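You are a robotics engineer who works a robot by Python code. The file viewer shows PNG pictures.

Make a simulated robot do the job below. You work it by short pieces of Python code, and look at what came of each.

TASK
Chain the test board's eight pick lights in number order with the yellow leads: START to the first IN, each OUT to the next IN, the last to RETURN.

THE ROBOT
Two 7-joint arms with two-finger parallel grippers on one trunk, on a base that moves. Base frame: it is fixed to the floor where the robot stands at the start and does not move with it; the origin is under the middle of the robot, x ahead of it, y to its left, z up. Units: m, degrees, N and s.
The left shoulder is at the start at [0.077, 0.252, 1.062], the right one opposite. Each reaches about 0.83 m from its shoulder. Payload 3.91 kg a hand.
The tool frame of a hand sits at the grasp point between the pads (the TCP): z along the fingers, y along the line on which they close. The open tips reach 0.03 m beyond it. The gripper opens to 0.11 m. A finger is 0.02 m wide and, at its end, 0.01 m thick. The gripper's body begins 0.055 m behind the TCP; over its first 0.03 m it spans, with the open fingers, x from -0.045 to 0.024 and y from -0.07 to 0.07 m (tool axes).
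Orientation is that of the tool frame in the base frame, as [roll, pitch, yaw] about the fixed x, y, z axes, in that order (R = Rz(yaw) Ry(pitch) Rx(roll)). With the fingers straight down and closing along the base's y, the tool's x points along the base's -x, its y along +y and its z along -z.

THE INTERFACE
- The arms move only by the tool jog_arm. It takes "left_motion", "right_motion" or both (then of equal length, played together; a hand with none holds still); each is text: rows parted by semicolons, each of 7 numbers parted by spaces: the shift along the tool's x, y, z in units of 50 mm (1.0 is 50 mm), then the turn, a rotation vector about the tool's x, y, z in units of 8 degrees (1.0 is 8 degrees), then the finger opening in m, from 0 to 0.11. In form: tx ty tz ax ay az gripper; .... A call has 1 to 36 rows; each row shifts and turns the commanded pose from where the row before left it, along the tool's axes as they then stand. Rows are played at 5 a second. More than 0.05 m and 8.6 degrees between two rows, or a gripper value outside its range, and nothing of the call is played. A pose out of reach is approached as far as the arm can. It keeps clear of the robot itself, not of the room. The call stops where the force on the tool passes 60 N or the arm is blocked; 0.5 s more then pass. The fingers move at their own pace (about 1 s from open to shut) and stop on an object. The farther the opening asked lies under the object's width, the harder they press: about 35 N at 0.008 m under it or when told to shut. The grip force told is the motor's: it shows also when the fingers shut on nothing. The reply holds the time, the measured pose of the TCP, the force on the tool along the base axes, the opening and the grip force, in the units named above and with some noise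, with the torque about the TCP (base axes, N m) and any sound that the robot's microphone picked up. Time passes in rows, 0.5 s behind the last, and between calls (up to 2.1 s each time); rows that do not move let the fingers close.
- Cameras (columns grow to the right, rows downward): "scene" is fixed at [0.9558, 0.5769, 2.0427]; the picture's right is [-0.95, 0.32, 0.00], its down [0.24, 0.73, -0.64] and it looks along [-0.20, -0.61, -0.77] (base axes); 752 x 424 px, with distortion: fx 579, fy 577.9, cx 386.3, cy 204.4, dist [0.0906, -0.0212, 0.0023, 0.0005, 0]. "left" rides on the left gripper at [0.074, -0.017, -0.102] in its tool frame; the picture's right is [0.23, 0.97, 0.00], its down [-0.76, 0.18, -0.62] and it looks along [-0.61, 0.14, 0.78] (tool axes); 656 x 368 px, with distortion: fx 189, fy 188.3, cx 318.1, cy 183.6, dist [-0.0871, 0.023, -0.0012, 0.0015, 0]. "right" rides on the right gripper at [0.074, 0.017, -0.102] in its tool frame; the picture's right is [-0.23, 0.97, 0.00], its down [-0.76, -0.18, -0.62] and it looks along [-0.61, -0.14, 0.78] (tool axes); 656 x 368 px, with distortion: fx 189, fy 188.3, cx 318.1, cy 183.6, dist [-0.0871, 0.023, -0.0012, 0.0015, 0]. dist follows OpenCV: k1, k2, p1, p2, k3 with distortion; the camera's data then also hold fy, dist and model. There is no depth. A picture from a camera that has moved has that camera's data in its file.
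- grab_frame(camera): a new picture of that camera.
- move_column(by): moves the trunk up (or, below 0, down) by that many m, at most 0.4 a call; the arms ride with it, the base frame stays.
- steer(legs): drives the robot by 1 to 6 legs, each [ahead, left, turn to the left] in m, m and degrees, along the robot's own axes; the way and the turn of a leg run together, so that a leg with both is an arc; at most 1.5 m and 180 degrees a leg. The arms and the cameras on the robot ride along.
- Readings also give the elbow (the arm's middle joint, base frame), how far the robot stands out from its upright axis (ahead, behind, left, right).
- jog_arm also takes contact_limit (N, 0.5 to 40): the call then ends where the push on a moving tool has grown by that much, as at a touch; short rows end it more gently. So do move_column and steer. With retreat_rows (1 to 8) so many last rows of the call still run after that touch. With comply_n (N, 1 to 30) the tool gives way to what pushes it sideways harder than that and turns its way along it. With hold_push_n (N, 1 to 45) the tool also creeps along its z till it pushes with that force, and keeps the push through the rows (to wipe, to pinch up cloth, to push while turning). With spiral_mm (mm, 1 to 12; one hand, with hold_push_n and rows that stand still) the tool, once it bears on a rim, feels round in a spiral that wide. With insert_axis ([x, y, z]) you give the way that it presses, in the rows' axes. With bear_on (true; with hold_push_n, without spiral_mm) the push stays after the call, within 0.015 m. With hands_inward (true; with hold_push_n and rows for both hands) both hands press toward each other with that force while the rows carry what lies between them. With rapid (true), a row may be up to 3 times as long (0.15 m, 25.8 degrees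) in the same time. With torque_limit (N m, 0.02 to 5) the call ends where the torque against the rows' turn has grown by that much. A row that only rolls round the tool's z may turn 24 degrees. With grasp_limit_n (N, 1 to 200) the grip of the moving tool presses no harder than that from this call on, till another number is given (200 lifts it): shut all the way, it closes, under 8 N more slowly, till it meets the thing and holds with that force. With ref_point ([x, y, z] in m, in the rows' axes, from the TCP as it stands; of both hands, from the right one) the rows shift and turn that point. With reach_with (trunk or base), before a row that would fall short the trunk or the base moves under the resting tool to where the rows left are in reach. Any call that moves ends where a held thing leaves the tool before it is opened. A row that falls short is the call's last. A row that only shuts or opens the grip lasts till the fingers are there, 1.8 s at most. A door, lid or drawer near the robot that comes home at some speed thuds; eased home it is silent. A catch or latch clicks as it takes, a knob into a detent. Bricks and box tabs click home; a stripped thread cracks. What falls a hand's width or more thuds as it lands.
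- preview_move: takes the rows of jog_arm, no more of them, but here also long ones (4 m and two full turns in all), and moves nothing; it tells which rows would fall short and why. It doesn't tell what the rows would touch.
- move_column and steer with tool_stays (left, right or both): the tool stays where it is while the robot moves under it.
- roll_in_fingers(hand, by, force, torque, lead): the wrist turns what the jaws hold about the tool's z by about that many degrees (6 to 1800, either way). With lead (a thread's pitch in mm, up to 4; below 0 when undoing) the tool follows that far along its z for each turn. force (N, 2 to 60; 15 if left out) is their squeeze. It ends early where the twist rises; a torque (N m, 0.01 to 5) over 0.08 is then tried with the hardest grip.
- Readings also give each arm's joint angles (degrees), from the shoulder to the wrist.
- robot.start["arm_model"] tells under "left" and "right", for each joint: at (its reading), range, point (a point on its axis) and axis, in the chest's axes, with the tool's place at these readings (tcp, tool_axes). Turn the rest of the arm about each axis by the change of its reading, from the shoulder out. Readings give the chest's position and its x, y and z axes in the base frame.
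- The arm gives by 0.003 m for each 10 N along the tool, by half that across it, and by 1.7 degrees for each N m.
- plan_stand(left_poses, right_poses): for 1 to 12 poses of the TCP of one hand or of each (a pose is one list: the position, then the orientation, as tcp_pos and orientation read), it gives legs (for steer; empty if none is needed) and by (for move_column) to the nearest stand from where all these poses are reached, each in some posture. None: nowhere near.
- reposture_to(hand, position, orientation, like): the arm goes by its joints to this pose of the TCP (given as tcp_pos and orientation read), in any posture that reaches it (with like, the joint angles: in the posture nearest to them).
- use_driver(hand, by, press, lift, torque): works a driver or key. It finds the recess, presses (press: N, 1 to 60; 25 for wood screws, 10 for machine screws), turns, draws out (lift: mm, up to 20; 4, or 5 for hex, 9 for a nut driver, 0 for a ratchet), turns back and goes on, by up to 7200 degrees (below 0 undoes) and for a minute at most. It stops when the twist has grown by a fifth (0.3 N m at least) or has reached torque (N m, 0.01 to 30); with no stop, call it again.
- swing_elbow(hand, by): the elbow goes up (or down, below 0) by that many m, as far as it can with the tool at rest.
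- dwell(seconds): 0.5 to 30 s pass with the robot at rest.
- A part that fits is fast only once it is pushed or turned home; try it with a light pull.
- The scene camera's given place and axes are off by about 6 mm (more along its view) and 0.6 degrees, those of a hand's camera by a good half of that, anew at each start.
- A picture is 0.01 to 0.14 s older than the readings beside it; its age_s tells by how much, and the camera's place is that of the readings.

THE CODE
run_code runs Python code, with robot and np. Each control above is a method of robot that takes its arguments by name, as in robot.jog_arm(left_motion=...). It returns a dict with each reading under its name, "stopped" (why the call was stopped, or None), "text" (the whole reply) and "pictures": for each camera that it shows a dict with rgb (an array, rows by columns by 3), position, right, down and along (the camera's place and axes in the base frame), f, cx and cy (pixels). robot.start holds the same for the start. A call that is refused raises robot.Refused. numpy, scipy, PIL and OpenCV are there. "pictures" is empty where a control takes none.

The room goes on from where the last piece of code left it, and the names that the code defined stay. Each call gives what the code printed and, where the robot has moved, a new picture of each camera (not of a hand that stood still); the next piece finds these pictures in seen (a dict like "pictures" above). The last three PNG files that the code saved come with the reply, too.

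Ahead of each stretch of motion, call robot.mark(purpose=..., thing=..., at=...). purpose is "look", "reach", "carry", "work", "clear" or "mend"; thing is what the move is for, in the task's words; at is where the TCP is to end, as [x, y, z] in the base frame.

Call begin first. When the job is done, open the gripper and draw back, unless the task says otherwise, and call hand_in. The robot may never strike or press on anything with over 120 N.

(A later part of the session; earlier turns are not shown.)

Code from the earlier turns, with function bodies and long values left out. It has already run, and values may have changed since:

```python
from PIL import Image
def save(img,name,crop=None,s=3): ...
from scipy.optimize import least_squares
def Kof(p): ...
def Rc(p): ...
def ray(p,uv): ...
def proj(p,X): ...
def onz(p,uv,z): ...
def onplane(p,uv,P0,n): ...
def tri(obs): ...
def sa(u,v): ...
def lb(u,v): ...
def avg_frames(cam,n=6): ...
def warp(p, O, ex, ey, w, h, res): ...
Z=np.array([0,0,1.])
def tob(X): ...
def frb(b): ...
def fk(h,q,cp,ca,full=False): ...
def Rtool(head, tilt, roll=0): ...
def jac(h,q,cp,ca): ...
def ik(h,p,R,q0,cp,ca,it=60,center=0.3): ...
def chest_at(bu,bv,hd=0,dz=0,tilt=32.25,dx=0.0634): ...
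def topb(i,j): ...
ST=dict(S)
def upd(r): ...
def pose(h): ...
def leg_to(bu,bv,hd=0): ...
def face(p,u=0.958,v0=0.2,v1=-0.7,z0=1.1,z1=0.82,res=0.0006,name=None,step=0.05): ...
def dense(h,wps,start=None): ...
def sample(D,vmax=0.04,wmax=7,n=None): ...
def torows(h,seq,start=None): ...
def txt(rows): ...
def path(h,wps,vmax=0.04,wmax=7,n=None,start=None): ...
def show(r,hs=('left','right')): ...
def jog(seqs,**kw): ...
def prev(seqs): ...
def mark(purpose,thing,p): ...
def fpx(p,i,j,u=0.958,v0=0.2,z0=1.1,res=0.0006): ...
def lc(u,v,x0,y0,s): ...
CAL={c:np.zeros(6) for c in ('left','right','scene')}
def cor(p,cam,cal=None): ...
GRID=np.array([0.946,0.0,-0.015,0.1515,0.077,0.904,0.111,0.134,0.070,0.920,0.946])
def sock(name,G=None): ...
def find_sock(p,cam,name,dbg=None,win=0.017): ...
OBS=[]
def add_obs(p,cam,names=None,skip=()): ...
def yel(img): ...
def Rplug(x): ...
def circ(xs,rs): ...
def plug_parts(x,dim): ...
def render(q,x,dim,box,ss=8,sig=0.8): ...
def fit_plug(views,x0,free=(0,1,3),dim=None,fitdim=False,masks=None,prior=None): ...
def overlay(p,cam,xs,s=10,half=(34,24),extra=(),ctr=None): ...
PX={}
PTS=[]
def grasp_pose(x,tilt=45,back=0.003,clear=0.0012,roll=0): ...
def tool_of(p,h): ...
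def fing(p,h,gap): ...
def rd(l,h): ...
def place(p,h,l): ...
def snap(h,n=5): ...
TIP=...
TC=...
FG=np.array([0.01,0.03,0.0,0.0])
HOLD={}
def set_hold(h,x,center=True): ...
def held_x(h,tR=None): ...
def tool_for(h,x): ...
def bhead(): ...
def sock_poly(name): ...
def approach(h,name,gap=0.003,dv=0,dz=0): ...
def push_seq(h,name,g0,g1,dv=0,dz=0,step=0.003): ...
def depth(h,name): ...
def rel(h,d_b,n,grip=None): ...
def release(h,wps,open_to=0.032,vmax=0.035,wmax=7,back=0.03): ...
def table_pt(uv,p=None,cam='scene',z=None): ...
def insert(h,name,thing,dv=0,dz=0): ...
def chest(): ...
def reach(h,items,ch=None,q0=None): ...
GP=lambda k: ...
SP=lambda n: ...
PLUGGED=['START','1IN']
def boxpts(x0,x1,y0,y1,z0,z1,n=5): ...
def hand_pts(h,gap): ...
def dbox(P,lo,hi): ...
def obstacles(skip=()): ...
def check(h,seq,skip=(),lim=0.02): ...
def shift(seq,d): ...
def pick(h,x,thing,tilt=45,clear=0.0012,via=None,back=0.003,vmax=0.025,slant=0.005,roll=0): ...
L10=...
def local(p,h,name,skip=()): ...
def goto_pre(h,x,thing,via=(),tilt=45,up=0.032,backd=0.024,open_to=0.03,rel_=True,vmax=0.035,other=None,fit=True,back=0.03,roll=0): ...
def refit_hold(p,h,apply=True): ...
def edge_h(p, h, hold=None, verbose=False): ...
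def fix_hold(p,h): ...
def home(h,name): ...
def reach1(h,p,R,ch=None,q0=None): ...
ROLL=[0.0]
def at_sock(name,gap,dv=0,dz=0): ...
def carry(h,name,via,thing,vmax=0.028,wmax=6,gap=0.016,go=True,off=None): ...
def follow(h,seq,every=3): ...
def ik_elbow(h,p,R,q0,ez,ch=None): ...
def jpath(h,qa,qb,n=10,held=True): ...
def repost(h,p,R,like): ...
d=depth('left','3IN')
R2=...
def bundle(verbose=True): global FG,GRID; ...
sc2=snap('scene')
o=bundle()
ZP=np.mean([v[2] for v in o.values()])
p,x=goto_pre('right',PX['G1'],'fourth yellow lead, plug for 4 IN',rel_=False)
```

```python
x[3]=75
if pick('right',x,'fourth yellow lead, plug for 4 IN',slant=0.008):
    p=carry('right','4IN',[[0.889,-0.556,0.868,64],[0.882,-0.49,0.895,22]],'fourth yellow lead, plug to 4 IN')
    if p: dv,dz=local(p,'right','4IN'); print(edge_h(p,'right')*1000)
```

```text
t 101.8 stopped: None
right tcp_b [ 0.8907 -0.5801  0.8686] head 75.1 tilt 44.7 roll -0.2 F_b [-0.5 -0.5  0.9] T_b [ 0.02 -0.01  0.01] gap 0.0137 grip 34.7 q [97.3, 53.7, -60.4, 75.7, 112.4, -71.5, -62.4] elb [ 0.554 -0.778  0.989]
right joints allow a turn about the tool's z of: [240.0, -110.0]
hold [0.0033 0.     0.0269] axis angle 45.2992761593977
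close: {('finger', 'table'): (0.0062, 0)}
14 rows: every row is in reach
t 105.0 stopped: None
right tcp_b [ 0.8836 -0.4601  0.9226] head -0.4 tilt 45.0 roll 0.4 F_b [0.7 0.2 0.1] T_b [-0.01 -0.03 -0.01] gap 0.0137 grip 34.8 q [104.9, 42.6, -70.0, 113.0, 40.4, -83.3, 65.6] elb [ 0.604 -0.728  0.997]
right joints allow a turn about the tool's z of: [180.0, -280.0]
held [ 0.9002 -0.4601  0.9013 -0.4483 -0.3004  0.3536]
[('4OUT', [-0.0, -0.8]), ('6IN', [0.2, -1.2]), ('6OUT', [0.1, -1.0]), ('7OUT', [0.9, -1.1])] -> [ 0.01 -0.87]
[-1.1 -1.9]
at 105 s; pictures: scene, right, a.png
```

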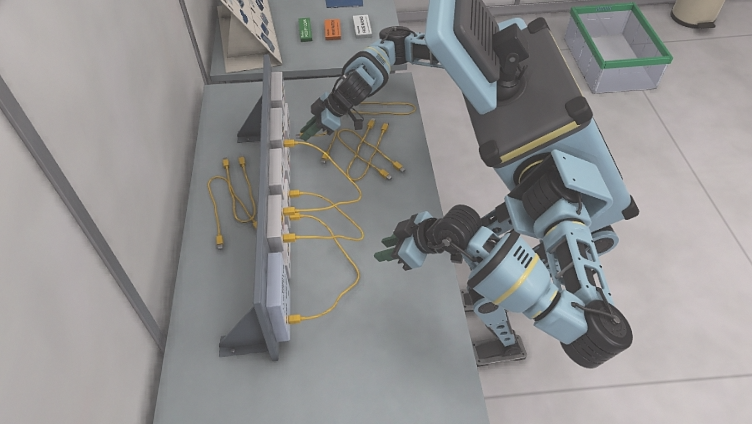

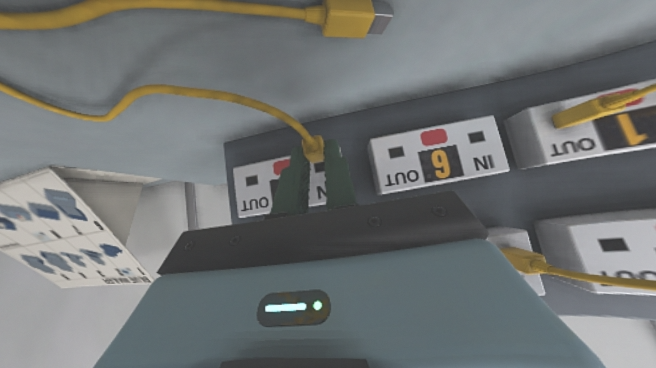

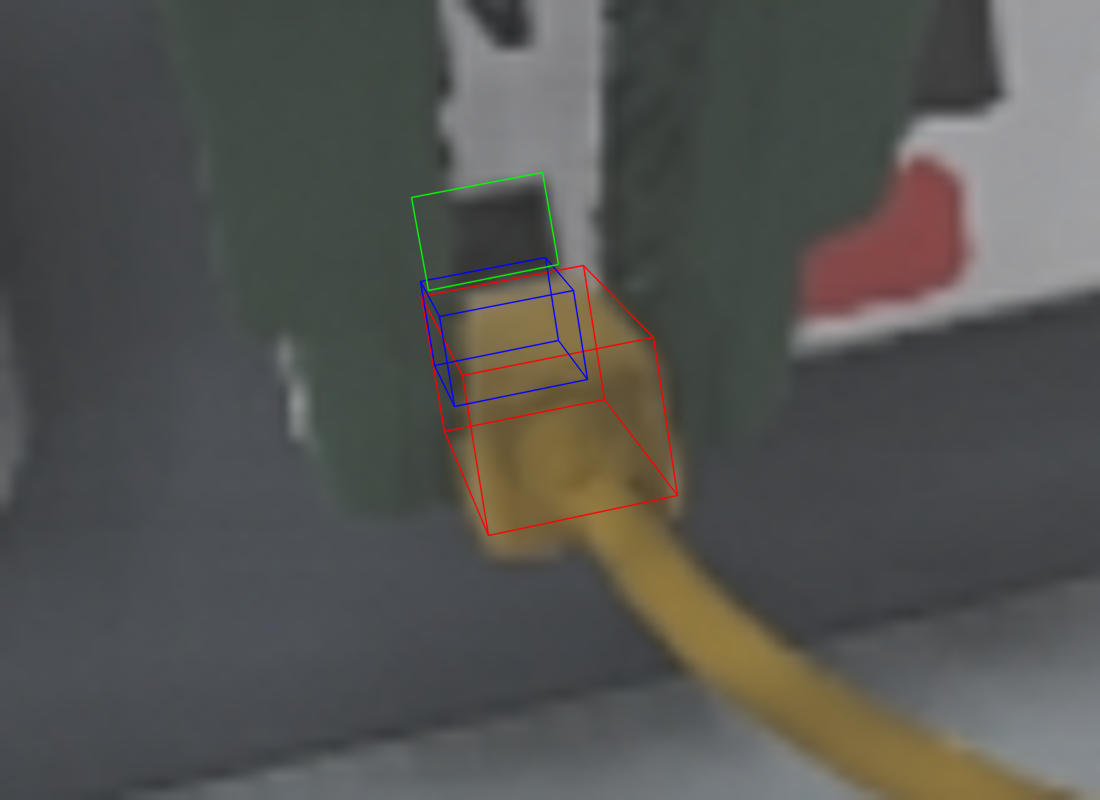

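```python
xf,e=fit_plug([(p,'right')],np.r_[table_pt((348,17),p,'right'),75,0,0]); print(xf,e)
if fix_hold(p,'right'):
    ok=insert('right','4IN','fourth yellow lead, plug into 4 IN',dv,dz); print(ok)
    if ok: PLUGGED.append('4IN')
sc=snap('scene'); xs_,e=fit_plug([(sc,'scene')],xf); print(xs_,e)
Image.fromarray(overlay(sc,'scene',[xs_],s=8,half=(70,60))).save('a.png')
```

```text
[ 0.8453 -0.4249  0.8472 69.6059  0.      0.    ] 0.17822562
edges mm [-1.1 -1.9]
t 106.7 stopped: None
right tcp_b [ 0.9034 -0.4629  0.9275] head -0.9 tilt 44.4 roll -0.1 F_b [-0.6 -0.2  1. ] T_b [-0.01 -0.02  0.01] gap 0.0137 grip 35.0 q [106.2, 41.0, -70.5, 108.0, 41.5, -81.9, 63.3] elb [ 0.614 -0.716  1.006]
right joints allow a turn about the tool's z of: [180.0, -270.0]
nose tip from socket (in, left, up) mm [ 4.3 -0.7 -1.4] angles [-0.9  0.3 -0.1]
nose tip from socket (in, left, up) mm [ 4.3 -0.7 -1.4] angles [-0.9  0.3 -0.1]
t 107.9 stopped: None
right tcp_b [ 0.9147 -0.4627  0.9282] head -0.5 tilt 43.9 roll -0.1 F_b [-13.2  -0.5   1.7] T_b [-0.01  0.2  -0.03] gap 0.0137 grip 35.2 q [106.5, 39.7, -70.2, 104.7, 42.3, -81.0, 61.3] elb [ 0.616 -0.712  1.005]
right joints allow a turn about the tool's z of: [180.0, -270.0]
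heard: snap
nose tip from socket (in, left, up) mm [15.4 -0.3 -1. ] angles [-0.5  0.8 -0.1]
t 108.7 stopped: None
right tcp_b [ 0.9143 -0.4626  0.9277] head -0.6 tilt 44.7 roll -0.1 F_b [ 5.6 -1.   0.2] T_b [-0.01 -0.15 -0.02] gap 0.0137 grip 35.1 q [106.1, 40.2, -70.1, 105.9, 41.2, -81.0, 62.1] elb [ 0.616 -0.716  1.004]
right joints allow a turn about the tool's z of: [180.0, -270.0]
nose tip from socket (in, left, up) mm [15.3 -0.3 -0.9] angles [-0.6  0.  -0.1]
True
[ 0.8466 -0.4196  0.8472 68.456   0.      0.    ] 0.20430116
at 109 s; pictures: scene, right, a.png
```

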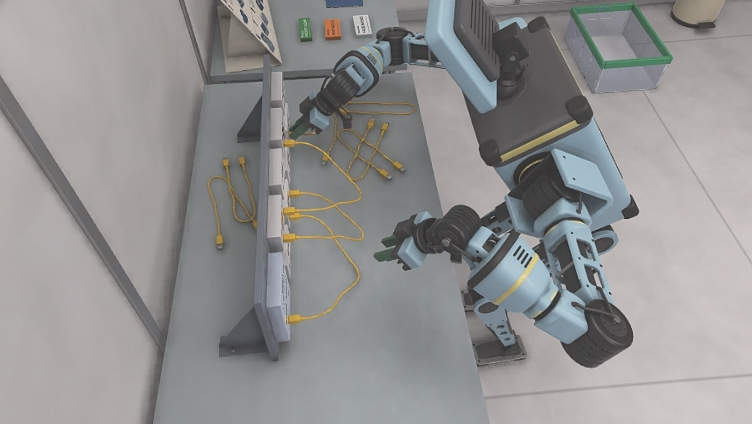

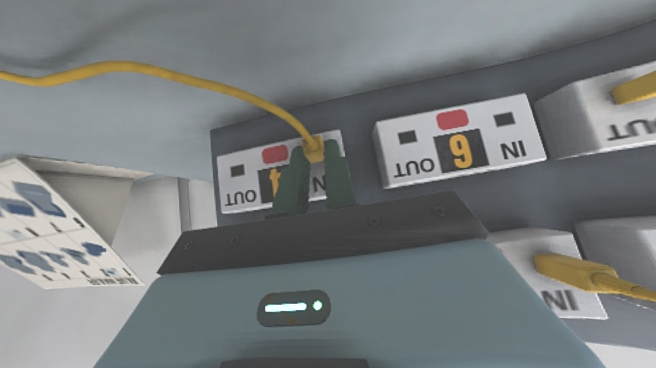

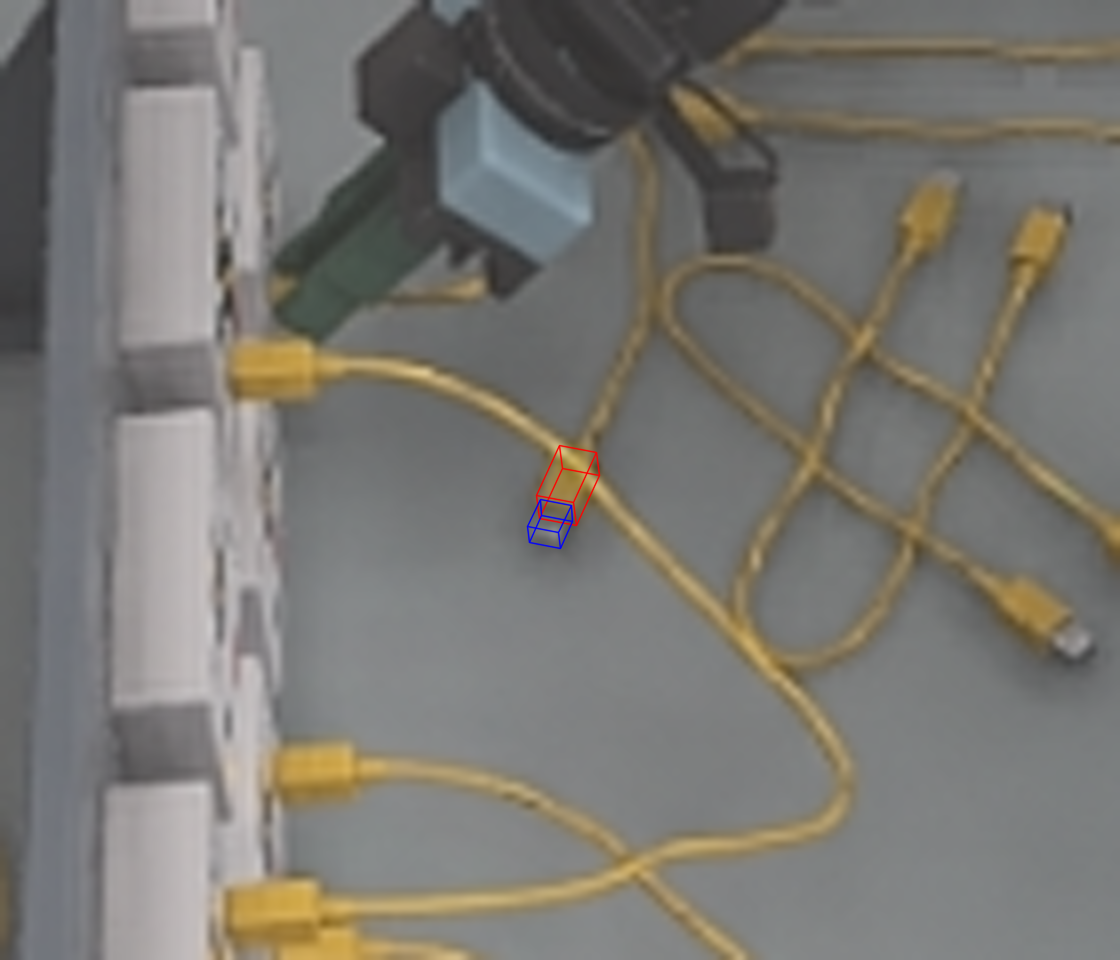

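```python
p,x=goto_pre('right',np.r_[0.846,-0.421,ZP,69,0,0],'fourth yellow lead, plug for 3 OUT',via=[(frb([0.85,-0.462,0.945]),Rtool(30,45))])
```

```text
close: {('finger', 'mods'): (0.0141, 0), ('finger', '4IN'): (0.0068, 0), ('finger', 'table'): (0.0012, 12)}
14 rows: every row is in reach
t 112.4 stopped: None
right tcp_b [ 0.8287 -0.4594  0.9027] head 68.9 tilt 45.1 roll 0.1 F_b [-0.4 -0.2 -0.4] T_b [ 0.01 -0.01  0.01] gap 0.0299 grip 0.0 q [98.9, 56.1, -64.9, 105.3, 98.9, -57.5, -27.8] elb [ 0.544 -0.782  0.995]
right joints allow a turn about the tool's z of: [200.0, -140.0]
fit [ 0.8461 -0.4178  0.8472 68.7475  0.      0.    ] 0.143 roll -6.4 0.142
at 112 s; pictures: scene, right, a.png
```

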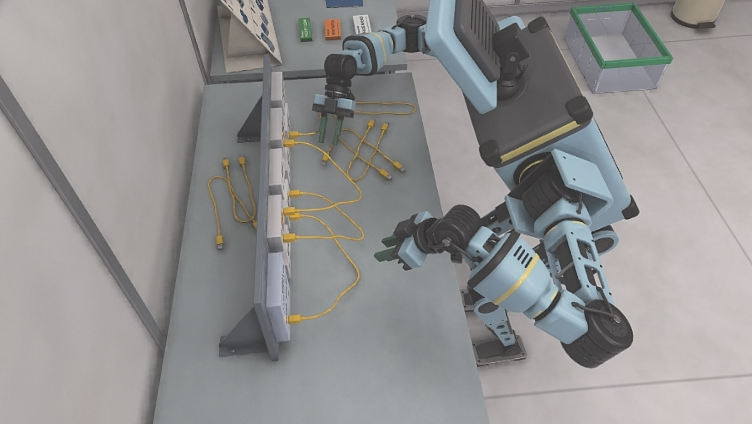

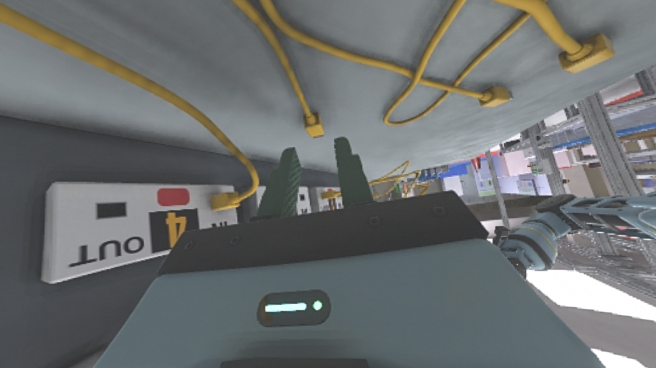

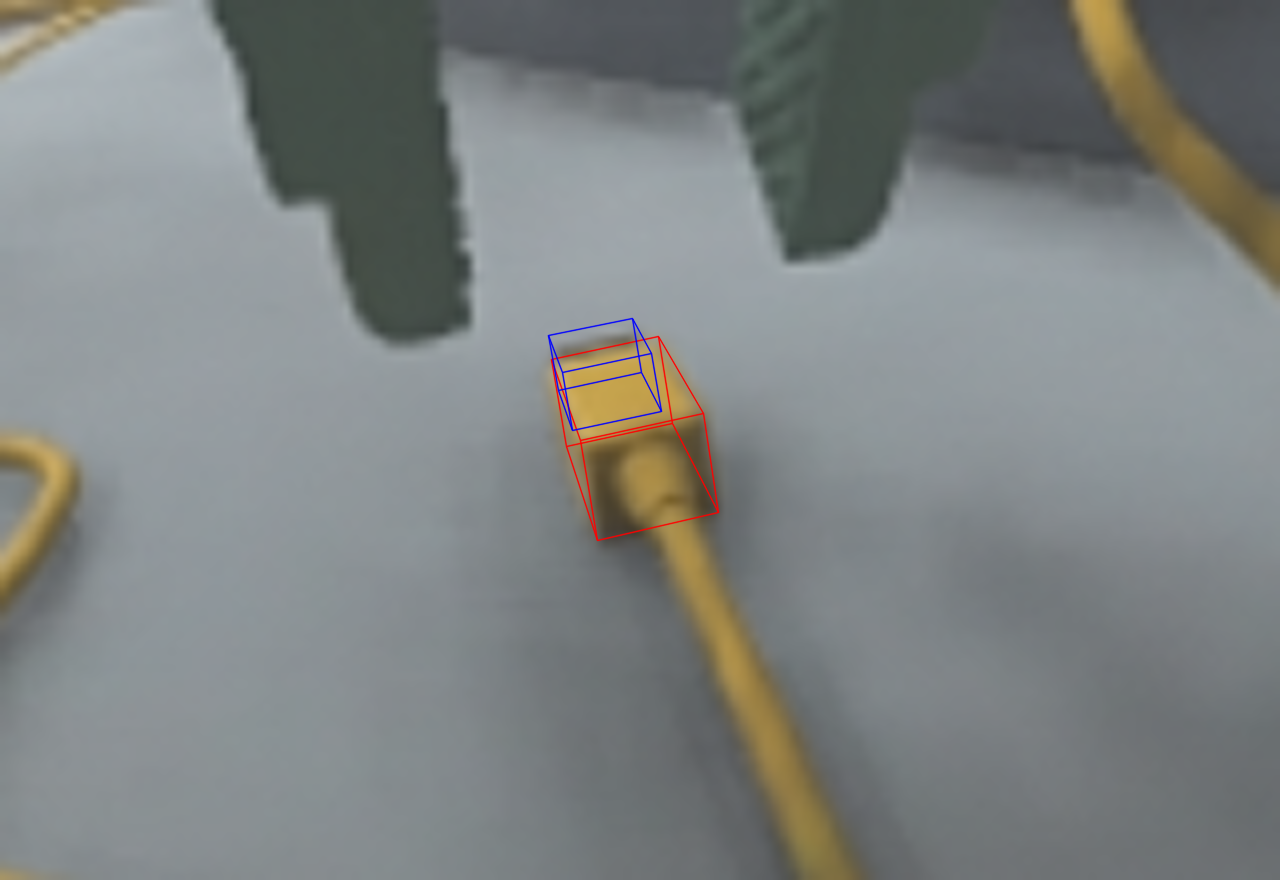

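```python
def pick(h,x,thing,tilt=45,clear=0.0014,via=None,back=0.003,vmax=0.025,slant=0.005,roll=0):
    g,Rg,f=grasp_pose(x,tilt,back=back,clear=clear,roll=roll)
    seq=path(h,(via or [])+[(g+0.014*Z-slant*f,Rg)],vmax=vmax)
    seq=seq[:-1] if len(seq)>2 else seq
    st=seq[-1]; seq+=path(h,[(g,Rg)],vmax=0.011,start=st)
    seq+=[(g,Rg,0.0)]
    mark('reach',thing,g); r=jog({h:seq})
    ok=(r['stopped'] is None) and 0.0122<ST[h+'_finger_gap']<0.015
    if ok:
        c=Rg.T@(frb(x[:3])-g); c[1]=0; t=np.radians(tilt); a=np.array([-np.cos(t),0,np.sin(t)]); y=np.array([0,1.,0])
        HOLD[h]=(c,np.array([a,y,np.cross(a,y)]).T); print('hold',c,'FLAT' if ST[h+'_finger_gap']>0.0133 else 'ON SIDE')
    return ok and ST[h+'_finger_gap']>0.0133
if pick('right',x,'fourth yellow lead, plug for 3 OUT',slant=0.008):
    p=carry('right','3OUT',[[0.847,-0.414,0.885,62],[0.865,-0.395,0.975,25]],'fourth yellow lead, plug to 3 OUT')
    if p: dv,dz=local(p,'right','3OUT'); print(edge_h(p,'right')*1000)
```

```text
t 114.3 stopped: None
right tcp_b [ 0.8381 -0.4336  0.8705] head 68.9 tilt 44.8 roll 0.1 F_b [ 0.  -1.4  0.5] T_b [ 0.01 -0.03 -0.03] gap 0.014 grip 35.0 q [96.9, 51.3, -66.9, 102.8, 94.0, -54.9, -26.3] elb [ 0.563 -0.764  0.979]
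right joints allow a turn about the tool's z of: [200.0, -140.0]
hold [0.0045 0.     0.0287] FLAT
close: {('finger', 'table'): (0.0163, 0)}
13 rows: every row is in reach
t 117.3 stopped: None
right tcp_b [ 0.8846 -0.3856  1.0338] head -0.4 tilt 44.8 roll 0.3 F_b [ 0.1 -0.6 -0.6] T_b [-0.01 -0.03 -0.01] gap 0.0139 grip 35.0 q [120.2, 29.7, -70.3, 105.8, 50.3, -94.0, 67.9] elb [ 0.651 -0.661  1.066]
right joints allow a turn about the tool's z of: [140.0, -260.0]
held [ 0.9016 -0.3856  1.0103 -0.4172  0.1993  0.2838]
[('4OUT', [-0.1, -0.0]), ('5IN', [0.5, 0.2]), ('5OUT', [0.3, 0.2]), ('6IN', [0.4, 0.1]), ('6OUT', [0.3, 0.0]), ('7IN', [0.3, -0.1]), ('7OUT', [0.5, -0.0])] -> [0.43 0.09]
[ 0.6 -0. ]
at 118 s; pictures: scene, right, a.png
```

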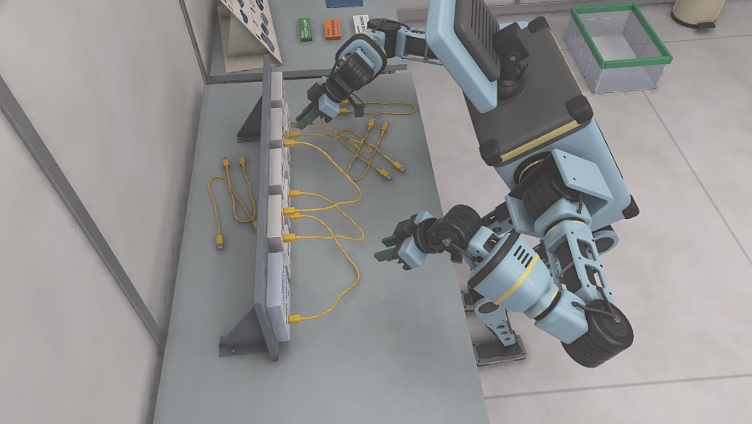

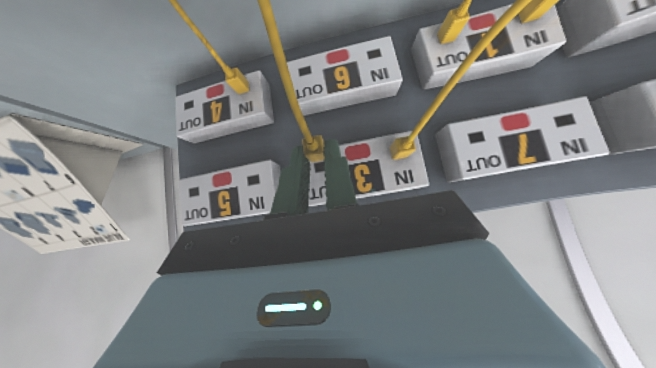

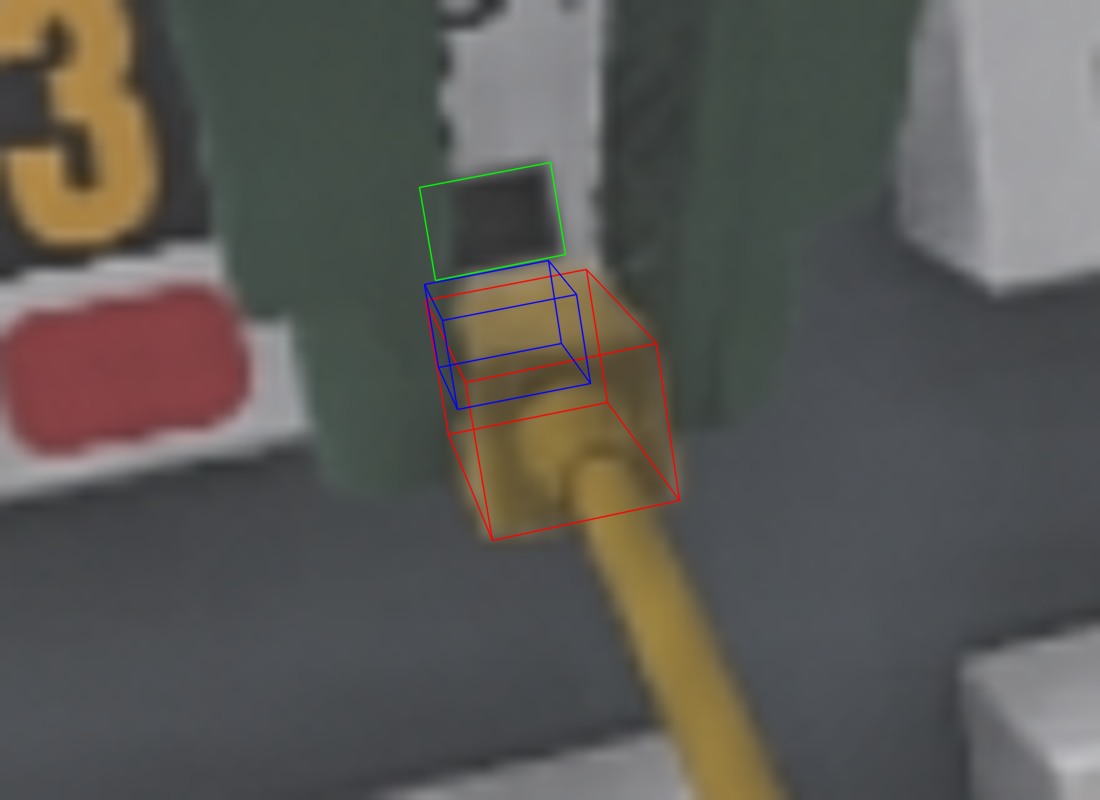

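```python
if fix_hold(p,'right'):
    ok=insert('right','3OUT','fourth yellow lead, plug into 3 OUT',dv,dz); print(ok)
    if ok: PLUGGED.append('3OUT')
sc=snap('scene'); save(sc['rgb'],'a.png',(270,70,440,210),7)
for k in ('F0','F1'): print(k,PX[k])
ch=chest()
reach('right',[GP('F0'),GP('F1'),SP('4OUT'),SP('5IN')],ch,ST['right_joint angles'])
```

```text
edges mm [ 0.6 -0. ]
t 119.2 stopped: None
right tcp_b [ 0.9046 -0.3883  1.0392] head -0.7 tilt 45.3 roll -0.4 F_b [-1.1  0.2 -1. ] T_b [-0.01  0.07  0.03] gap 0.0139 grip 34.7 q [121.6, 28.6, -71.3, 101.3, 50.3, -92.2, 65.8] elb [ 0.66  -0.658  1.076]
right joints allow a turn about the tool's z of: [170.0, -250.0]
nose tip from socket (in, left, up) mm [ 5.6 -0.   0.6] angles [-0.7 -0.3 -0.4]
nose tip from socket (in, left, up) mm [ 5.6 -0.   0.6] angles [-0.7 -0.3 -0.4]
t 120.4 stopped: None
right tcp_b [ 0.9146 -0.3879  1.0397] head -0.7 tilt 44.9 roll -0.4 F_b [-9.6 -2.4 -0.5] T_b [-0.04  0.22 -0.06] gap 0.0139 grip 34.9 q [121.6, 27.6, -71.2, 98.3, 50.3, -91.2, 64.0] elb [ 0.658 -0.652  1.073]
right joints allow a turn about the tool's z of: [160.0, -250.0]
heard: snap
nose tip from socket (in, left, up) mm [15.4  0.5  0.8] angles [-0.7  0.1 -0.4]
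t 121.1 stopped: None
right tcp_b [ 0.9144 -0.388   1.0392] head -0.6 tilt 45.7 roll -0.1 F_b [5.1 0.5 1.1] T_b [ 0.02 -0.16  0.06] gap 0.0139 grip 34.9 q [121.3, 28.2, -71.1, 99.5, 49.6, -91.0, 64.6] elb [ 0.661 -0.653  1.073]
right joints allow a turn about the tool's z of: [170.0, -250.0]
nose tip from socket (in, left, up) mm [15.5  0.4  0.9] angles [-0.6 -0.7 -0.1]
True
F0 [ 0.7851 -0.6137  0.8472 -5.556   0.      0.    ]
F1 [ 0.7794 -0.6588  0.8472 -8.4071  0.      0.    ]
right F0 err 0.0000 margin 9 [ 88.  77. -66. 135.  36. -69.  71.] elbow [ 0.441 -0.839  1.021] wrist [ 0.634 -0.599  1.005]
right F1 err 0.0000 margin 10 [ 81.  84. -60. 134.  38. -64.  70.] elbow [ 0.408 -0.849  1.038] wrist [ 0.63  -0.637  1.005]
right 4OUT err 0.0000 margin 38 [104.  50. -67. 106.  46. -74.  55.] elbow [ 0.577 -0.759  1.006] wrist [ 0.785 -0.537  1.062]
right 5IN err 0.0000 margin 31 [125.  40. -75. 102.  56. -84.  60.] elbow [ 0.625 -0.711  1.087] wrist [ 0.785 -0.461  1.172]
at 121 s; pictures: scene, right, a.png
```

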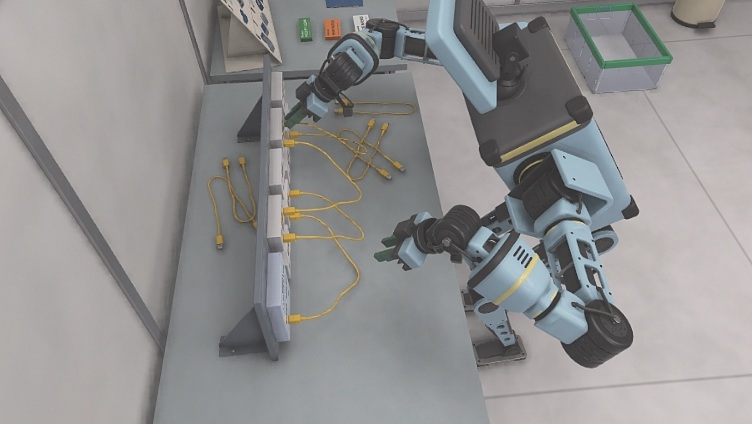

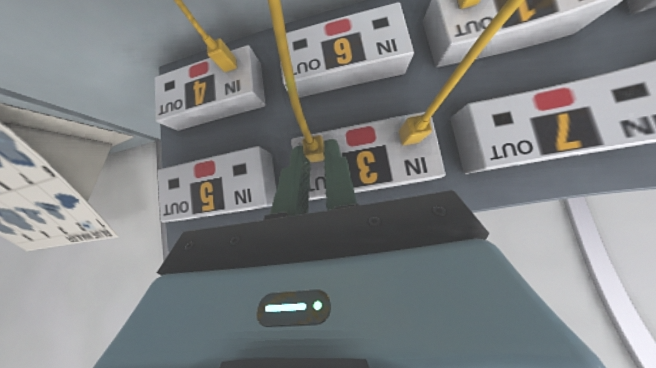

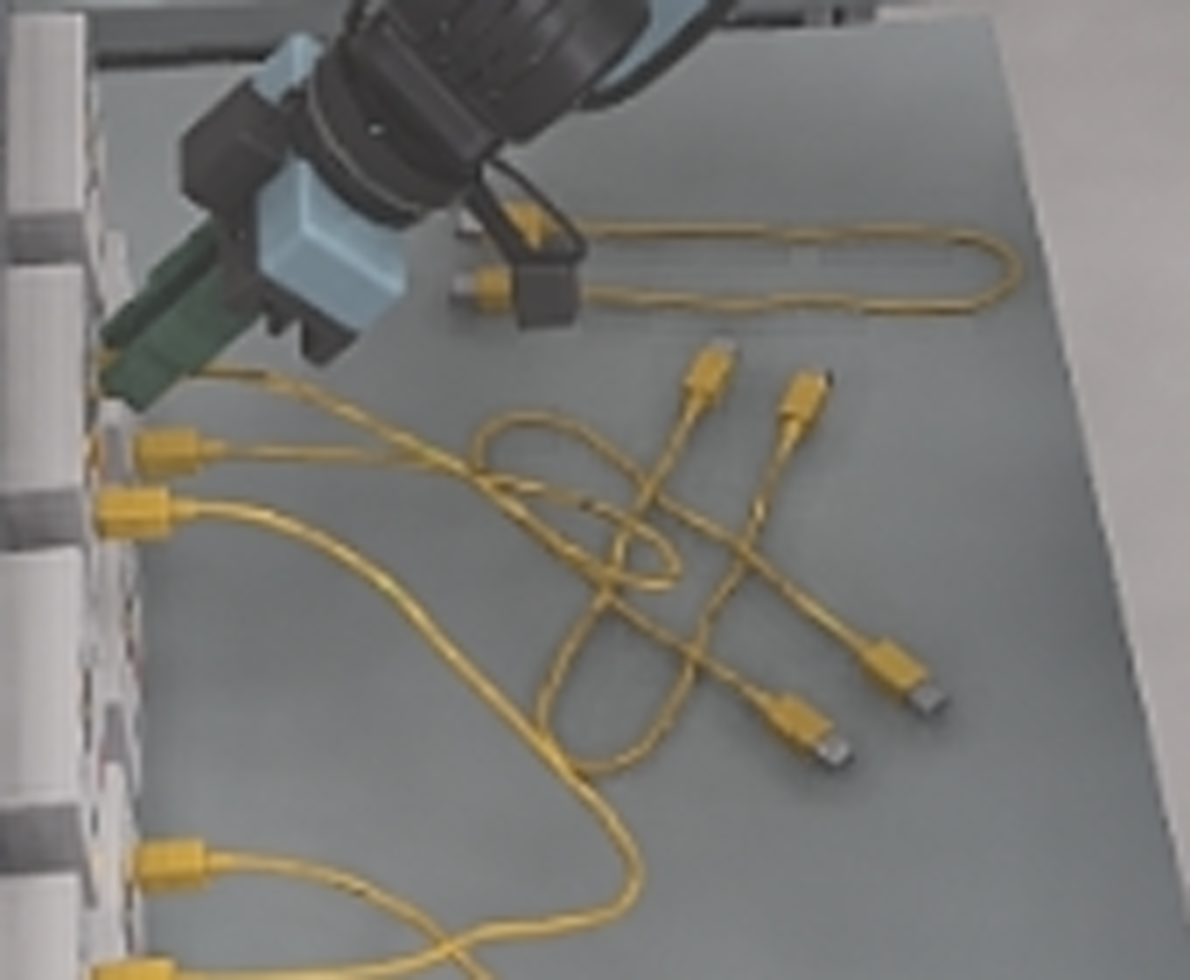

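```python
p,x=goto_pre('right',PX['F0'],'fifth yellow lead, plug for 4 OUT',via=[(frb([0.82,-0.53,1.03]),Rtool(-3,45))],backd=0.014)
```

```text
close: {('finger', 'mods'): (0.0132, 0), ('finger', '3OUT'): (0.0065, 0), ('finger', 'table'): (0.0012, 12)}
14 rows: every row is in reach
t 125.2 stopped: None
right tcp_b [ 0.7519 -0.6117  0.9047] head -5.2 tilt 44.7 roll -0.1 F_b [ 0.8  0.3 -0.7] T_b [-0.02 -0.02  0.01] gap 0.03 grip 0.0 q [93.5, 79.9, -66.7, 139.1, 41.8, -72.3, 70.1] elb [ 0.428 -0.843  1.038]
right joints allow a turn about the tool's z of: [100.0, -240.0]
fit [ 0.7871 -0.6158  0.8472 -7.6581  0.      0.    ] 0.118 roll -2.6 0.116
at 125 s; pictures: scene, right, a.png
```

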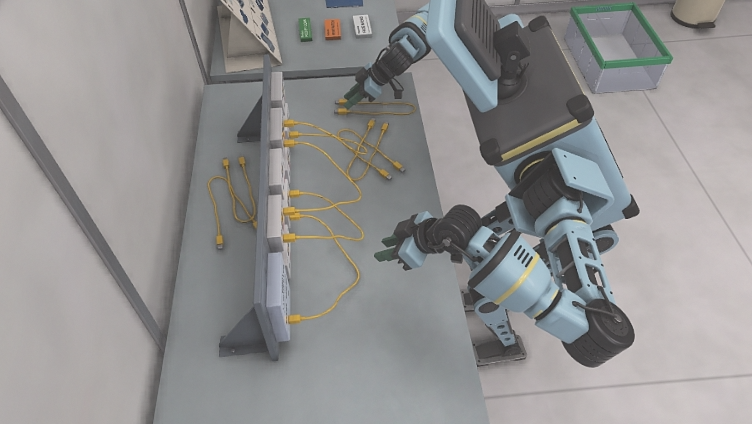

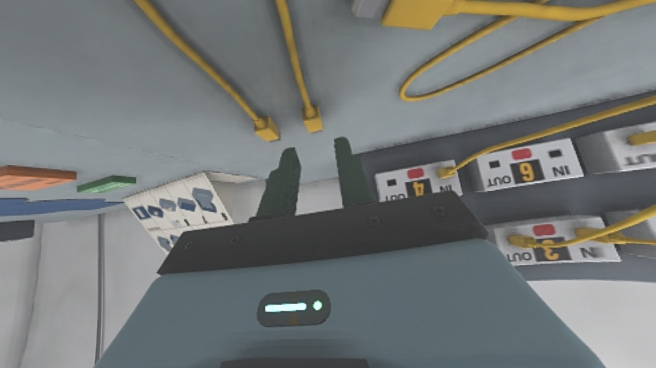

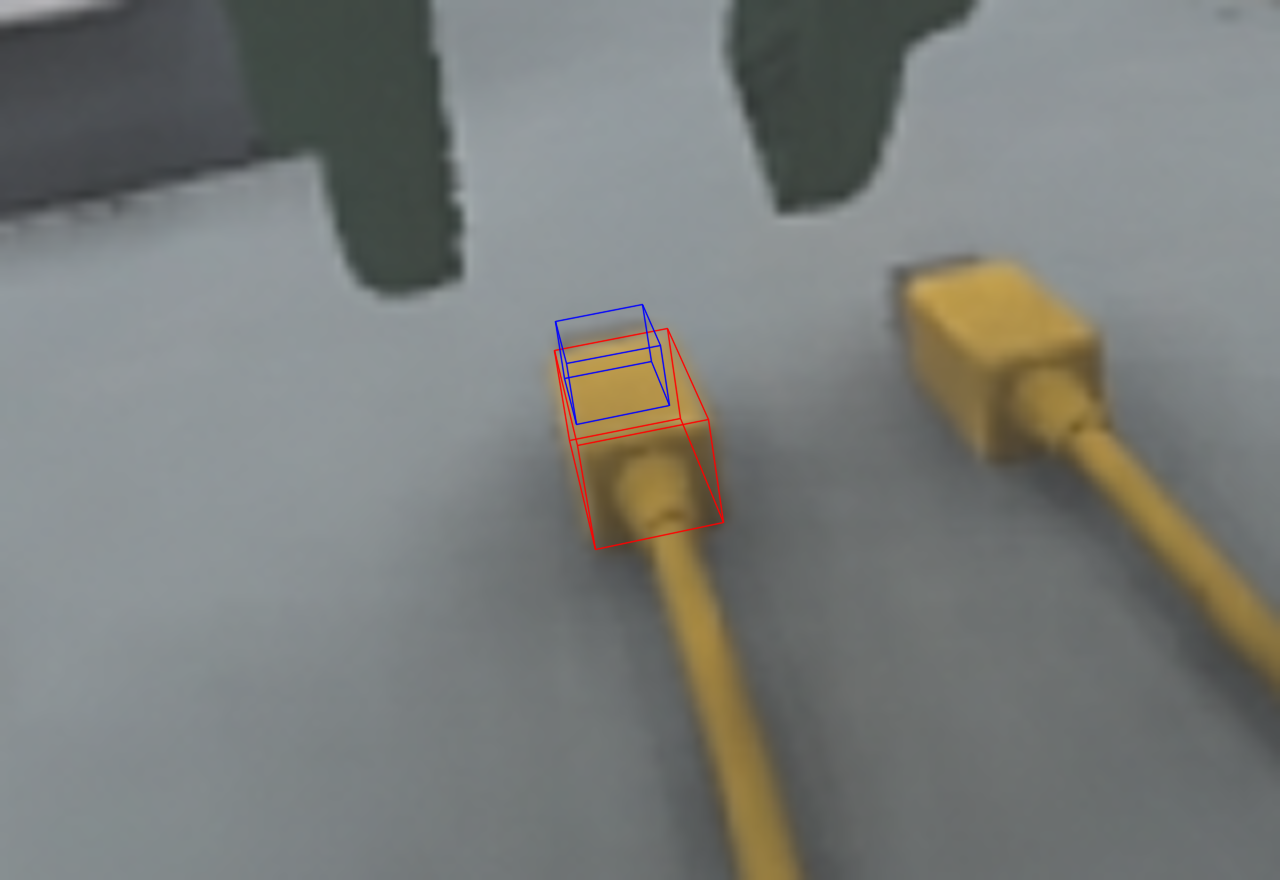

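```python
if pick('right',x,'fifth yellow lead, plug for 4 OUT',slant=0.006):
    p=carry('right','4OUT',[[0.803,-0.607,0.875,-5],[0.865,-0.548,0.897,0]],'fifth yellow lead, plug to 4 OUT')
    if p: dv,dz=local(p,'right','4OUT'); print(edge_h(p,'right')*1000)
```

```text
t 126.9 stopped: None
right tcp_b [ 0.7681 -0.613   0.8694] head -8.0 tilt 44.7 roll -0.1 F_b [-0.1 -0.   0.4] T_b [0.   0.   0.01] gap 0.0139 grip 35.2 q [90.7, 76.2, -68.1, 135.1, 36.3, -72.4, 72.9] elb [ 0.447 -0.84   1.015]
right joints allow a turn about the tool's z of: [100.0, -250.0]
hold [0.0045 0.     0.0287] FLAT
close: {('finger', 'table'): (0.0132, 0)}
7 rows: every row is in reach
t 128.7 stopped: None
right tcp_b [ 0.8827 -0.5357  0.924 ] head -0.1 tilt 45.0 roll 0.3 F_b [ 0.2 -0.2 -0.1] T_b [-0.02  0.01  0.02] gap 0.0138 grip 35.1 q [102.5, 53.9, -66.0, 114.6, 44.7, -76.7, 58.3] elb [ 0.562 -0.771  0.998]
right joints allow a turn about the tool's z of: [190.0, -260.0]
held [ 0.8999 -0.5356  0.9005 -0.1172 -0.0007  0.2828]
[('6IN', [-0.5, -0.2]), ('6OUT', [-0.5, -0.2])] -> [-0.35 -0.13]
[1.4 0.5]
at 129 s; pictures: scene, right, a.png
```

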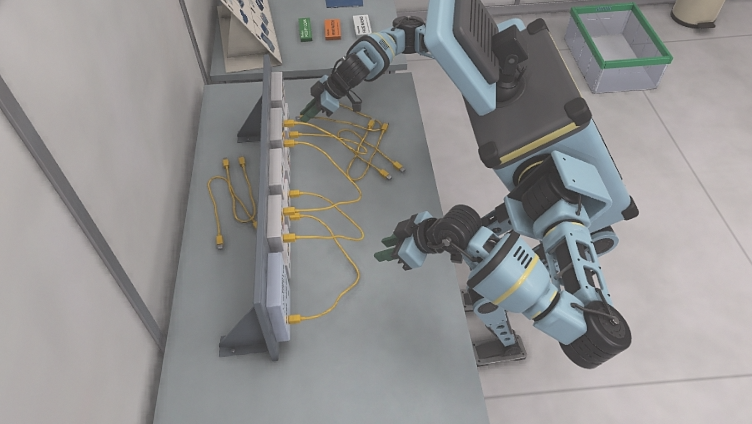

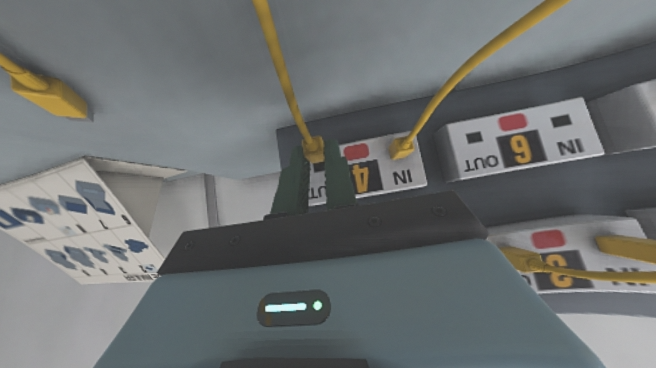

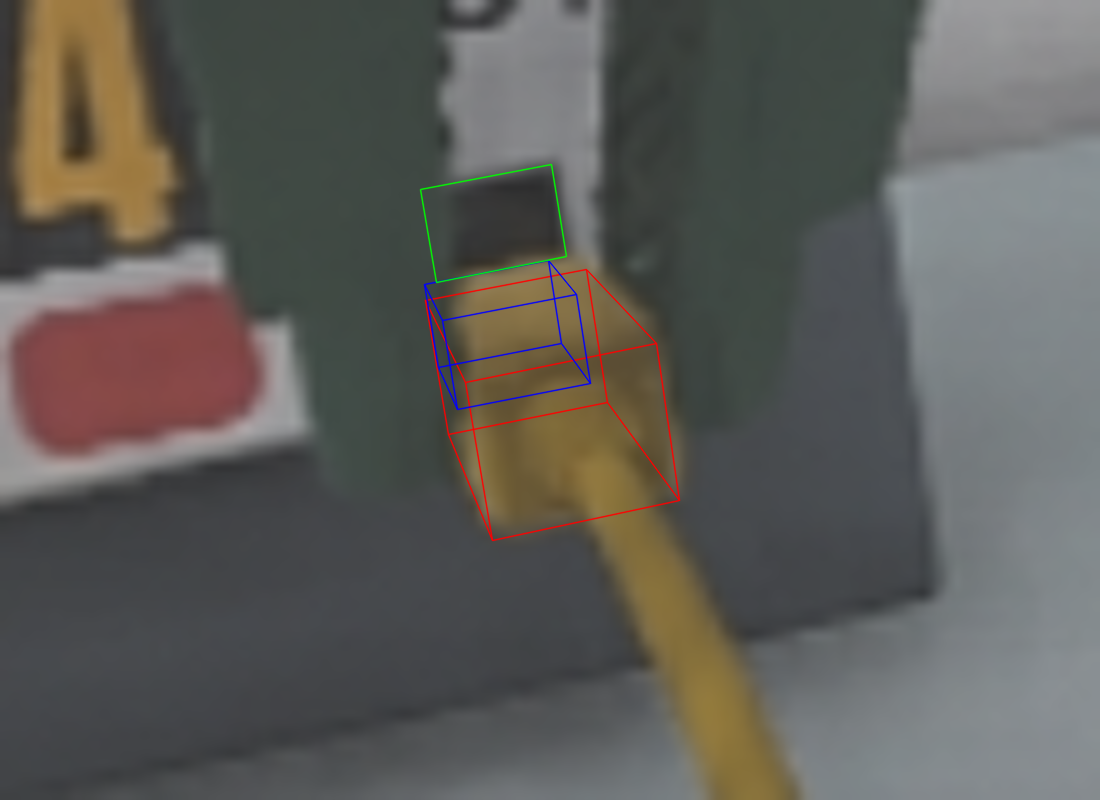

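```python
xf,e=fit_plug([(p,'right')],np.r_[table_pt((50,95),p,'right'),-35,0,0]); print(xf,e)
if fix_hold(p,'right'):
    ok=insert('right','4OUT','fifth yellow lead, plug into 4 OUT',dv,dz); print(ok)
    if ok: PLUGGED.append('4OUT')
p2=snap('right'); save(p2['rgb'][::-1,::-1],'a.png',None,2.2)
x,e=fit_plug([(p2,'right')],xf+[0.015,-0.005,0,0,0,0]); print(x,e)
Image.fromarray(np.hstack([overlay(p,'right',[xf],s=6,half=(60,45)),overlay(p2,'right',[x],s=6,half=(60,45))])).save('b.png')
```

```text
[  0.8388  -0.6948   0.8472 -41.1793   0.       0.    ] 0.1258978
edges mm [1.4 0.5]
t 130.4 stopped: None
right tcp_b [ 0.902  -0.538   0.9285] head -0.6 tilt 45.1 roll -0.2 F_b [-0.3 -0.3 -1.2] T_b [0.02 0.02 0.  ] gap 0.0138 grip 34.5 q [103.4, 51.7, -65.8, 110.0, 45.0, -76.4, 56.0] elb [ 0.567 -0.765  1.001]
right joints allow a turn about the tool's z of: [190.0, -260.0]
nose tip from socket (in, left, up) mm [4.3 0.2 0.3] angles [-0.6 -0.1 -0.2]
nose tip from socket (in, left, up) mm [4.3 0.2 0.3] angles [-0.6 -0.1 -0.2]
t 131.7 stopped: None
right tcp_b [ 0.9142 -0.5387  0.9284] head -0.6 tilt 44.6 roll -0.2 F_b [-11.1   0.4   0.9] T_b [0.   0.17 0.01] gap 0.0138 grip 34.9 q [103.9, 50.1, -65.6, 106.6, 45.7, -75.8, 54.0] elb [ 0.578 -0.759  1.002]
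right joints allow a turn about the tool's z of: [190.0, -260.0]
heard: snap
nose tip from socket (in, left, up) mm [16.3 -0.4 -0.1] angles [-0.6  0.4 -0.2]
t 132.4 stopped: None
right tcp_b [ 0.9139 -0.5378  0.9277] head -0.6 tilt 45.4 roll -0.2 F_b [4.7 0.6 0.5] T_b [-0.04 -0.1  -0.01] gap 0.0138 grip 35.0 q [103.4, 50.5, -65.5, 107.7, 44.6, -75.6, 54.8] elb [ 0.577 -0.762  0.997]
right joints allow a turn about the tool's z of: [190.0, -260.0]
nose tip from socket (in, left, up) mm [16.3  0.4 -0.2] angles [-0.6 -0.4 -0.2]
True
[  0.848   -0.702    0.8472 -40.212    0.       0.    ] 0.10728678
at 132 s; pictures: scene, right, a.png, b.png
```

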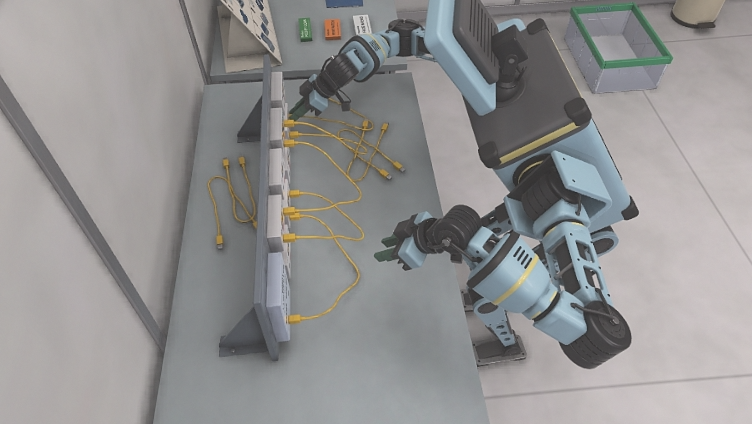

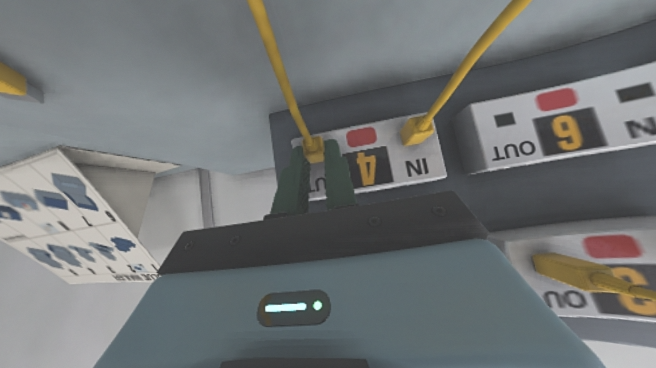

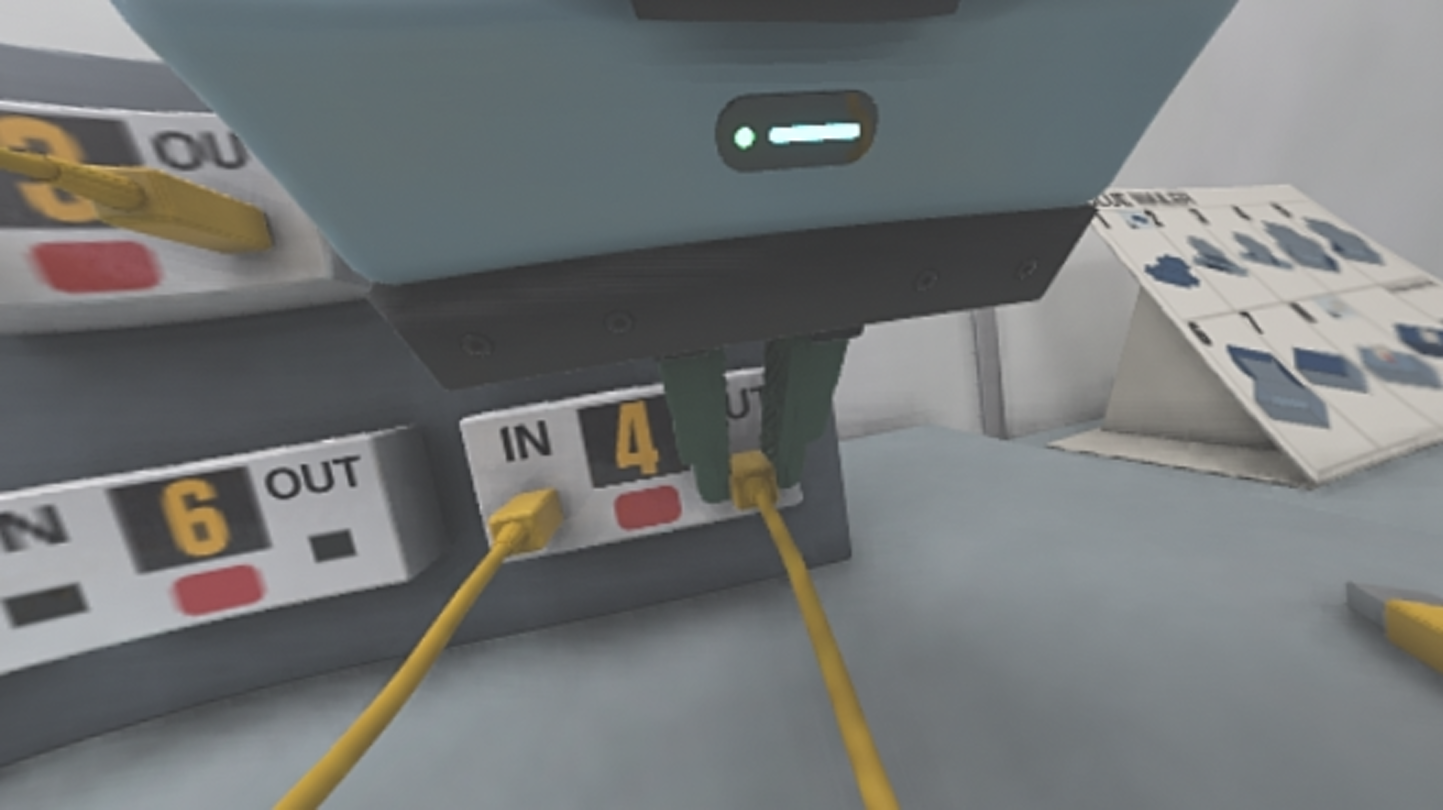

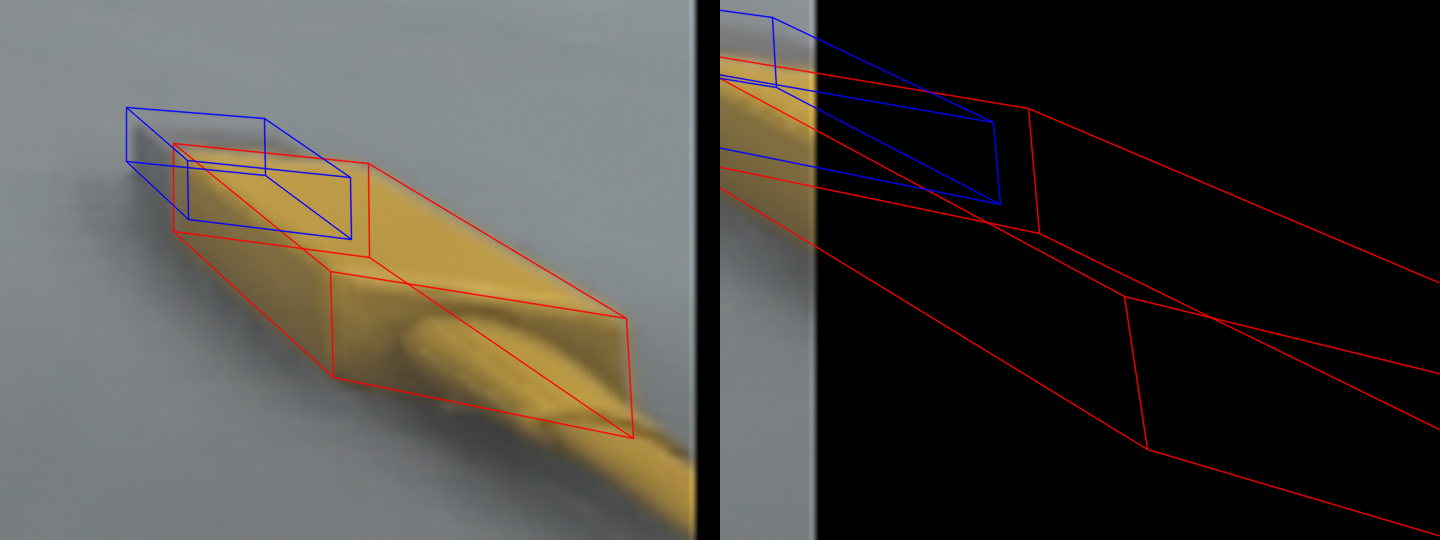

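```python
p,x=goto_pre('right',np.r_[0.85,-0.703,ZP,-40,0,0],'fifth yellow lead, plug for 5 IN',via=[(frb([0.845,-0.61,0.95]),Rtool(-18,45))])
```

```text
close: {('finger', 'mods'): (0.0138, 0), ('finger', '4OUT'): (0.0061, 0), ('finger', 'table'): (0.0012, 8)}
10 rows: every row is in reach
t 136.0 stopped: None
right tcp_b [ 0.8167 -0.6767  0.9025] head -39.9 tilt 44.7 roll -0.3 F_b [0.7 0.8 0.2] T_b [-0.04  0.    0.01] gap 0.0298 grip 0.0 q [96.3, 65.6, -63.8, 120.6, 37.0, -96.7, 86.2] elb [ 0.505 -0.814  1.003]
right joints allow a turn about the tool's z of: [180.0, -270.0]
fit [  0.8483  -0.7029   0.8472 -39.4041   0.       0.    ] 0.109 roll -3.6 0.111
at 136 s; pictures: scene, right, a.png
```

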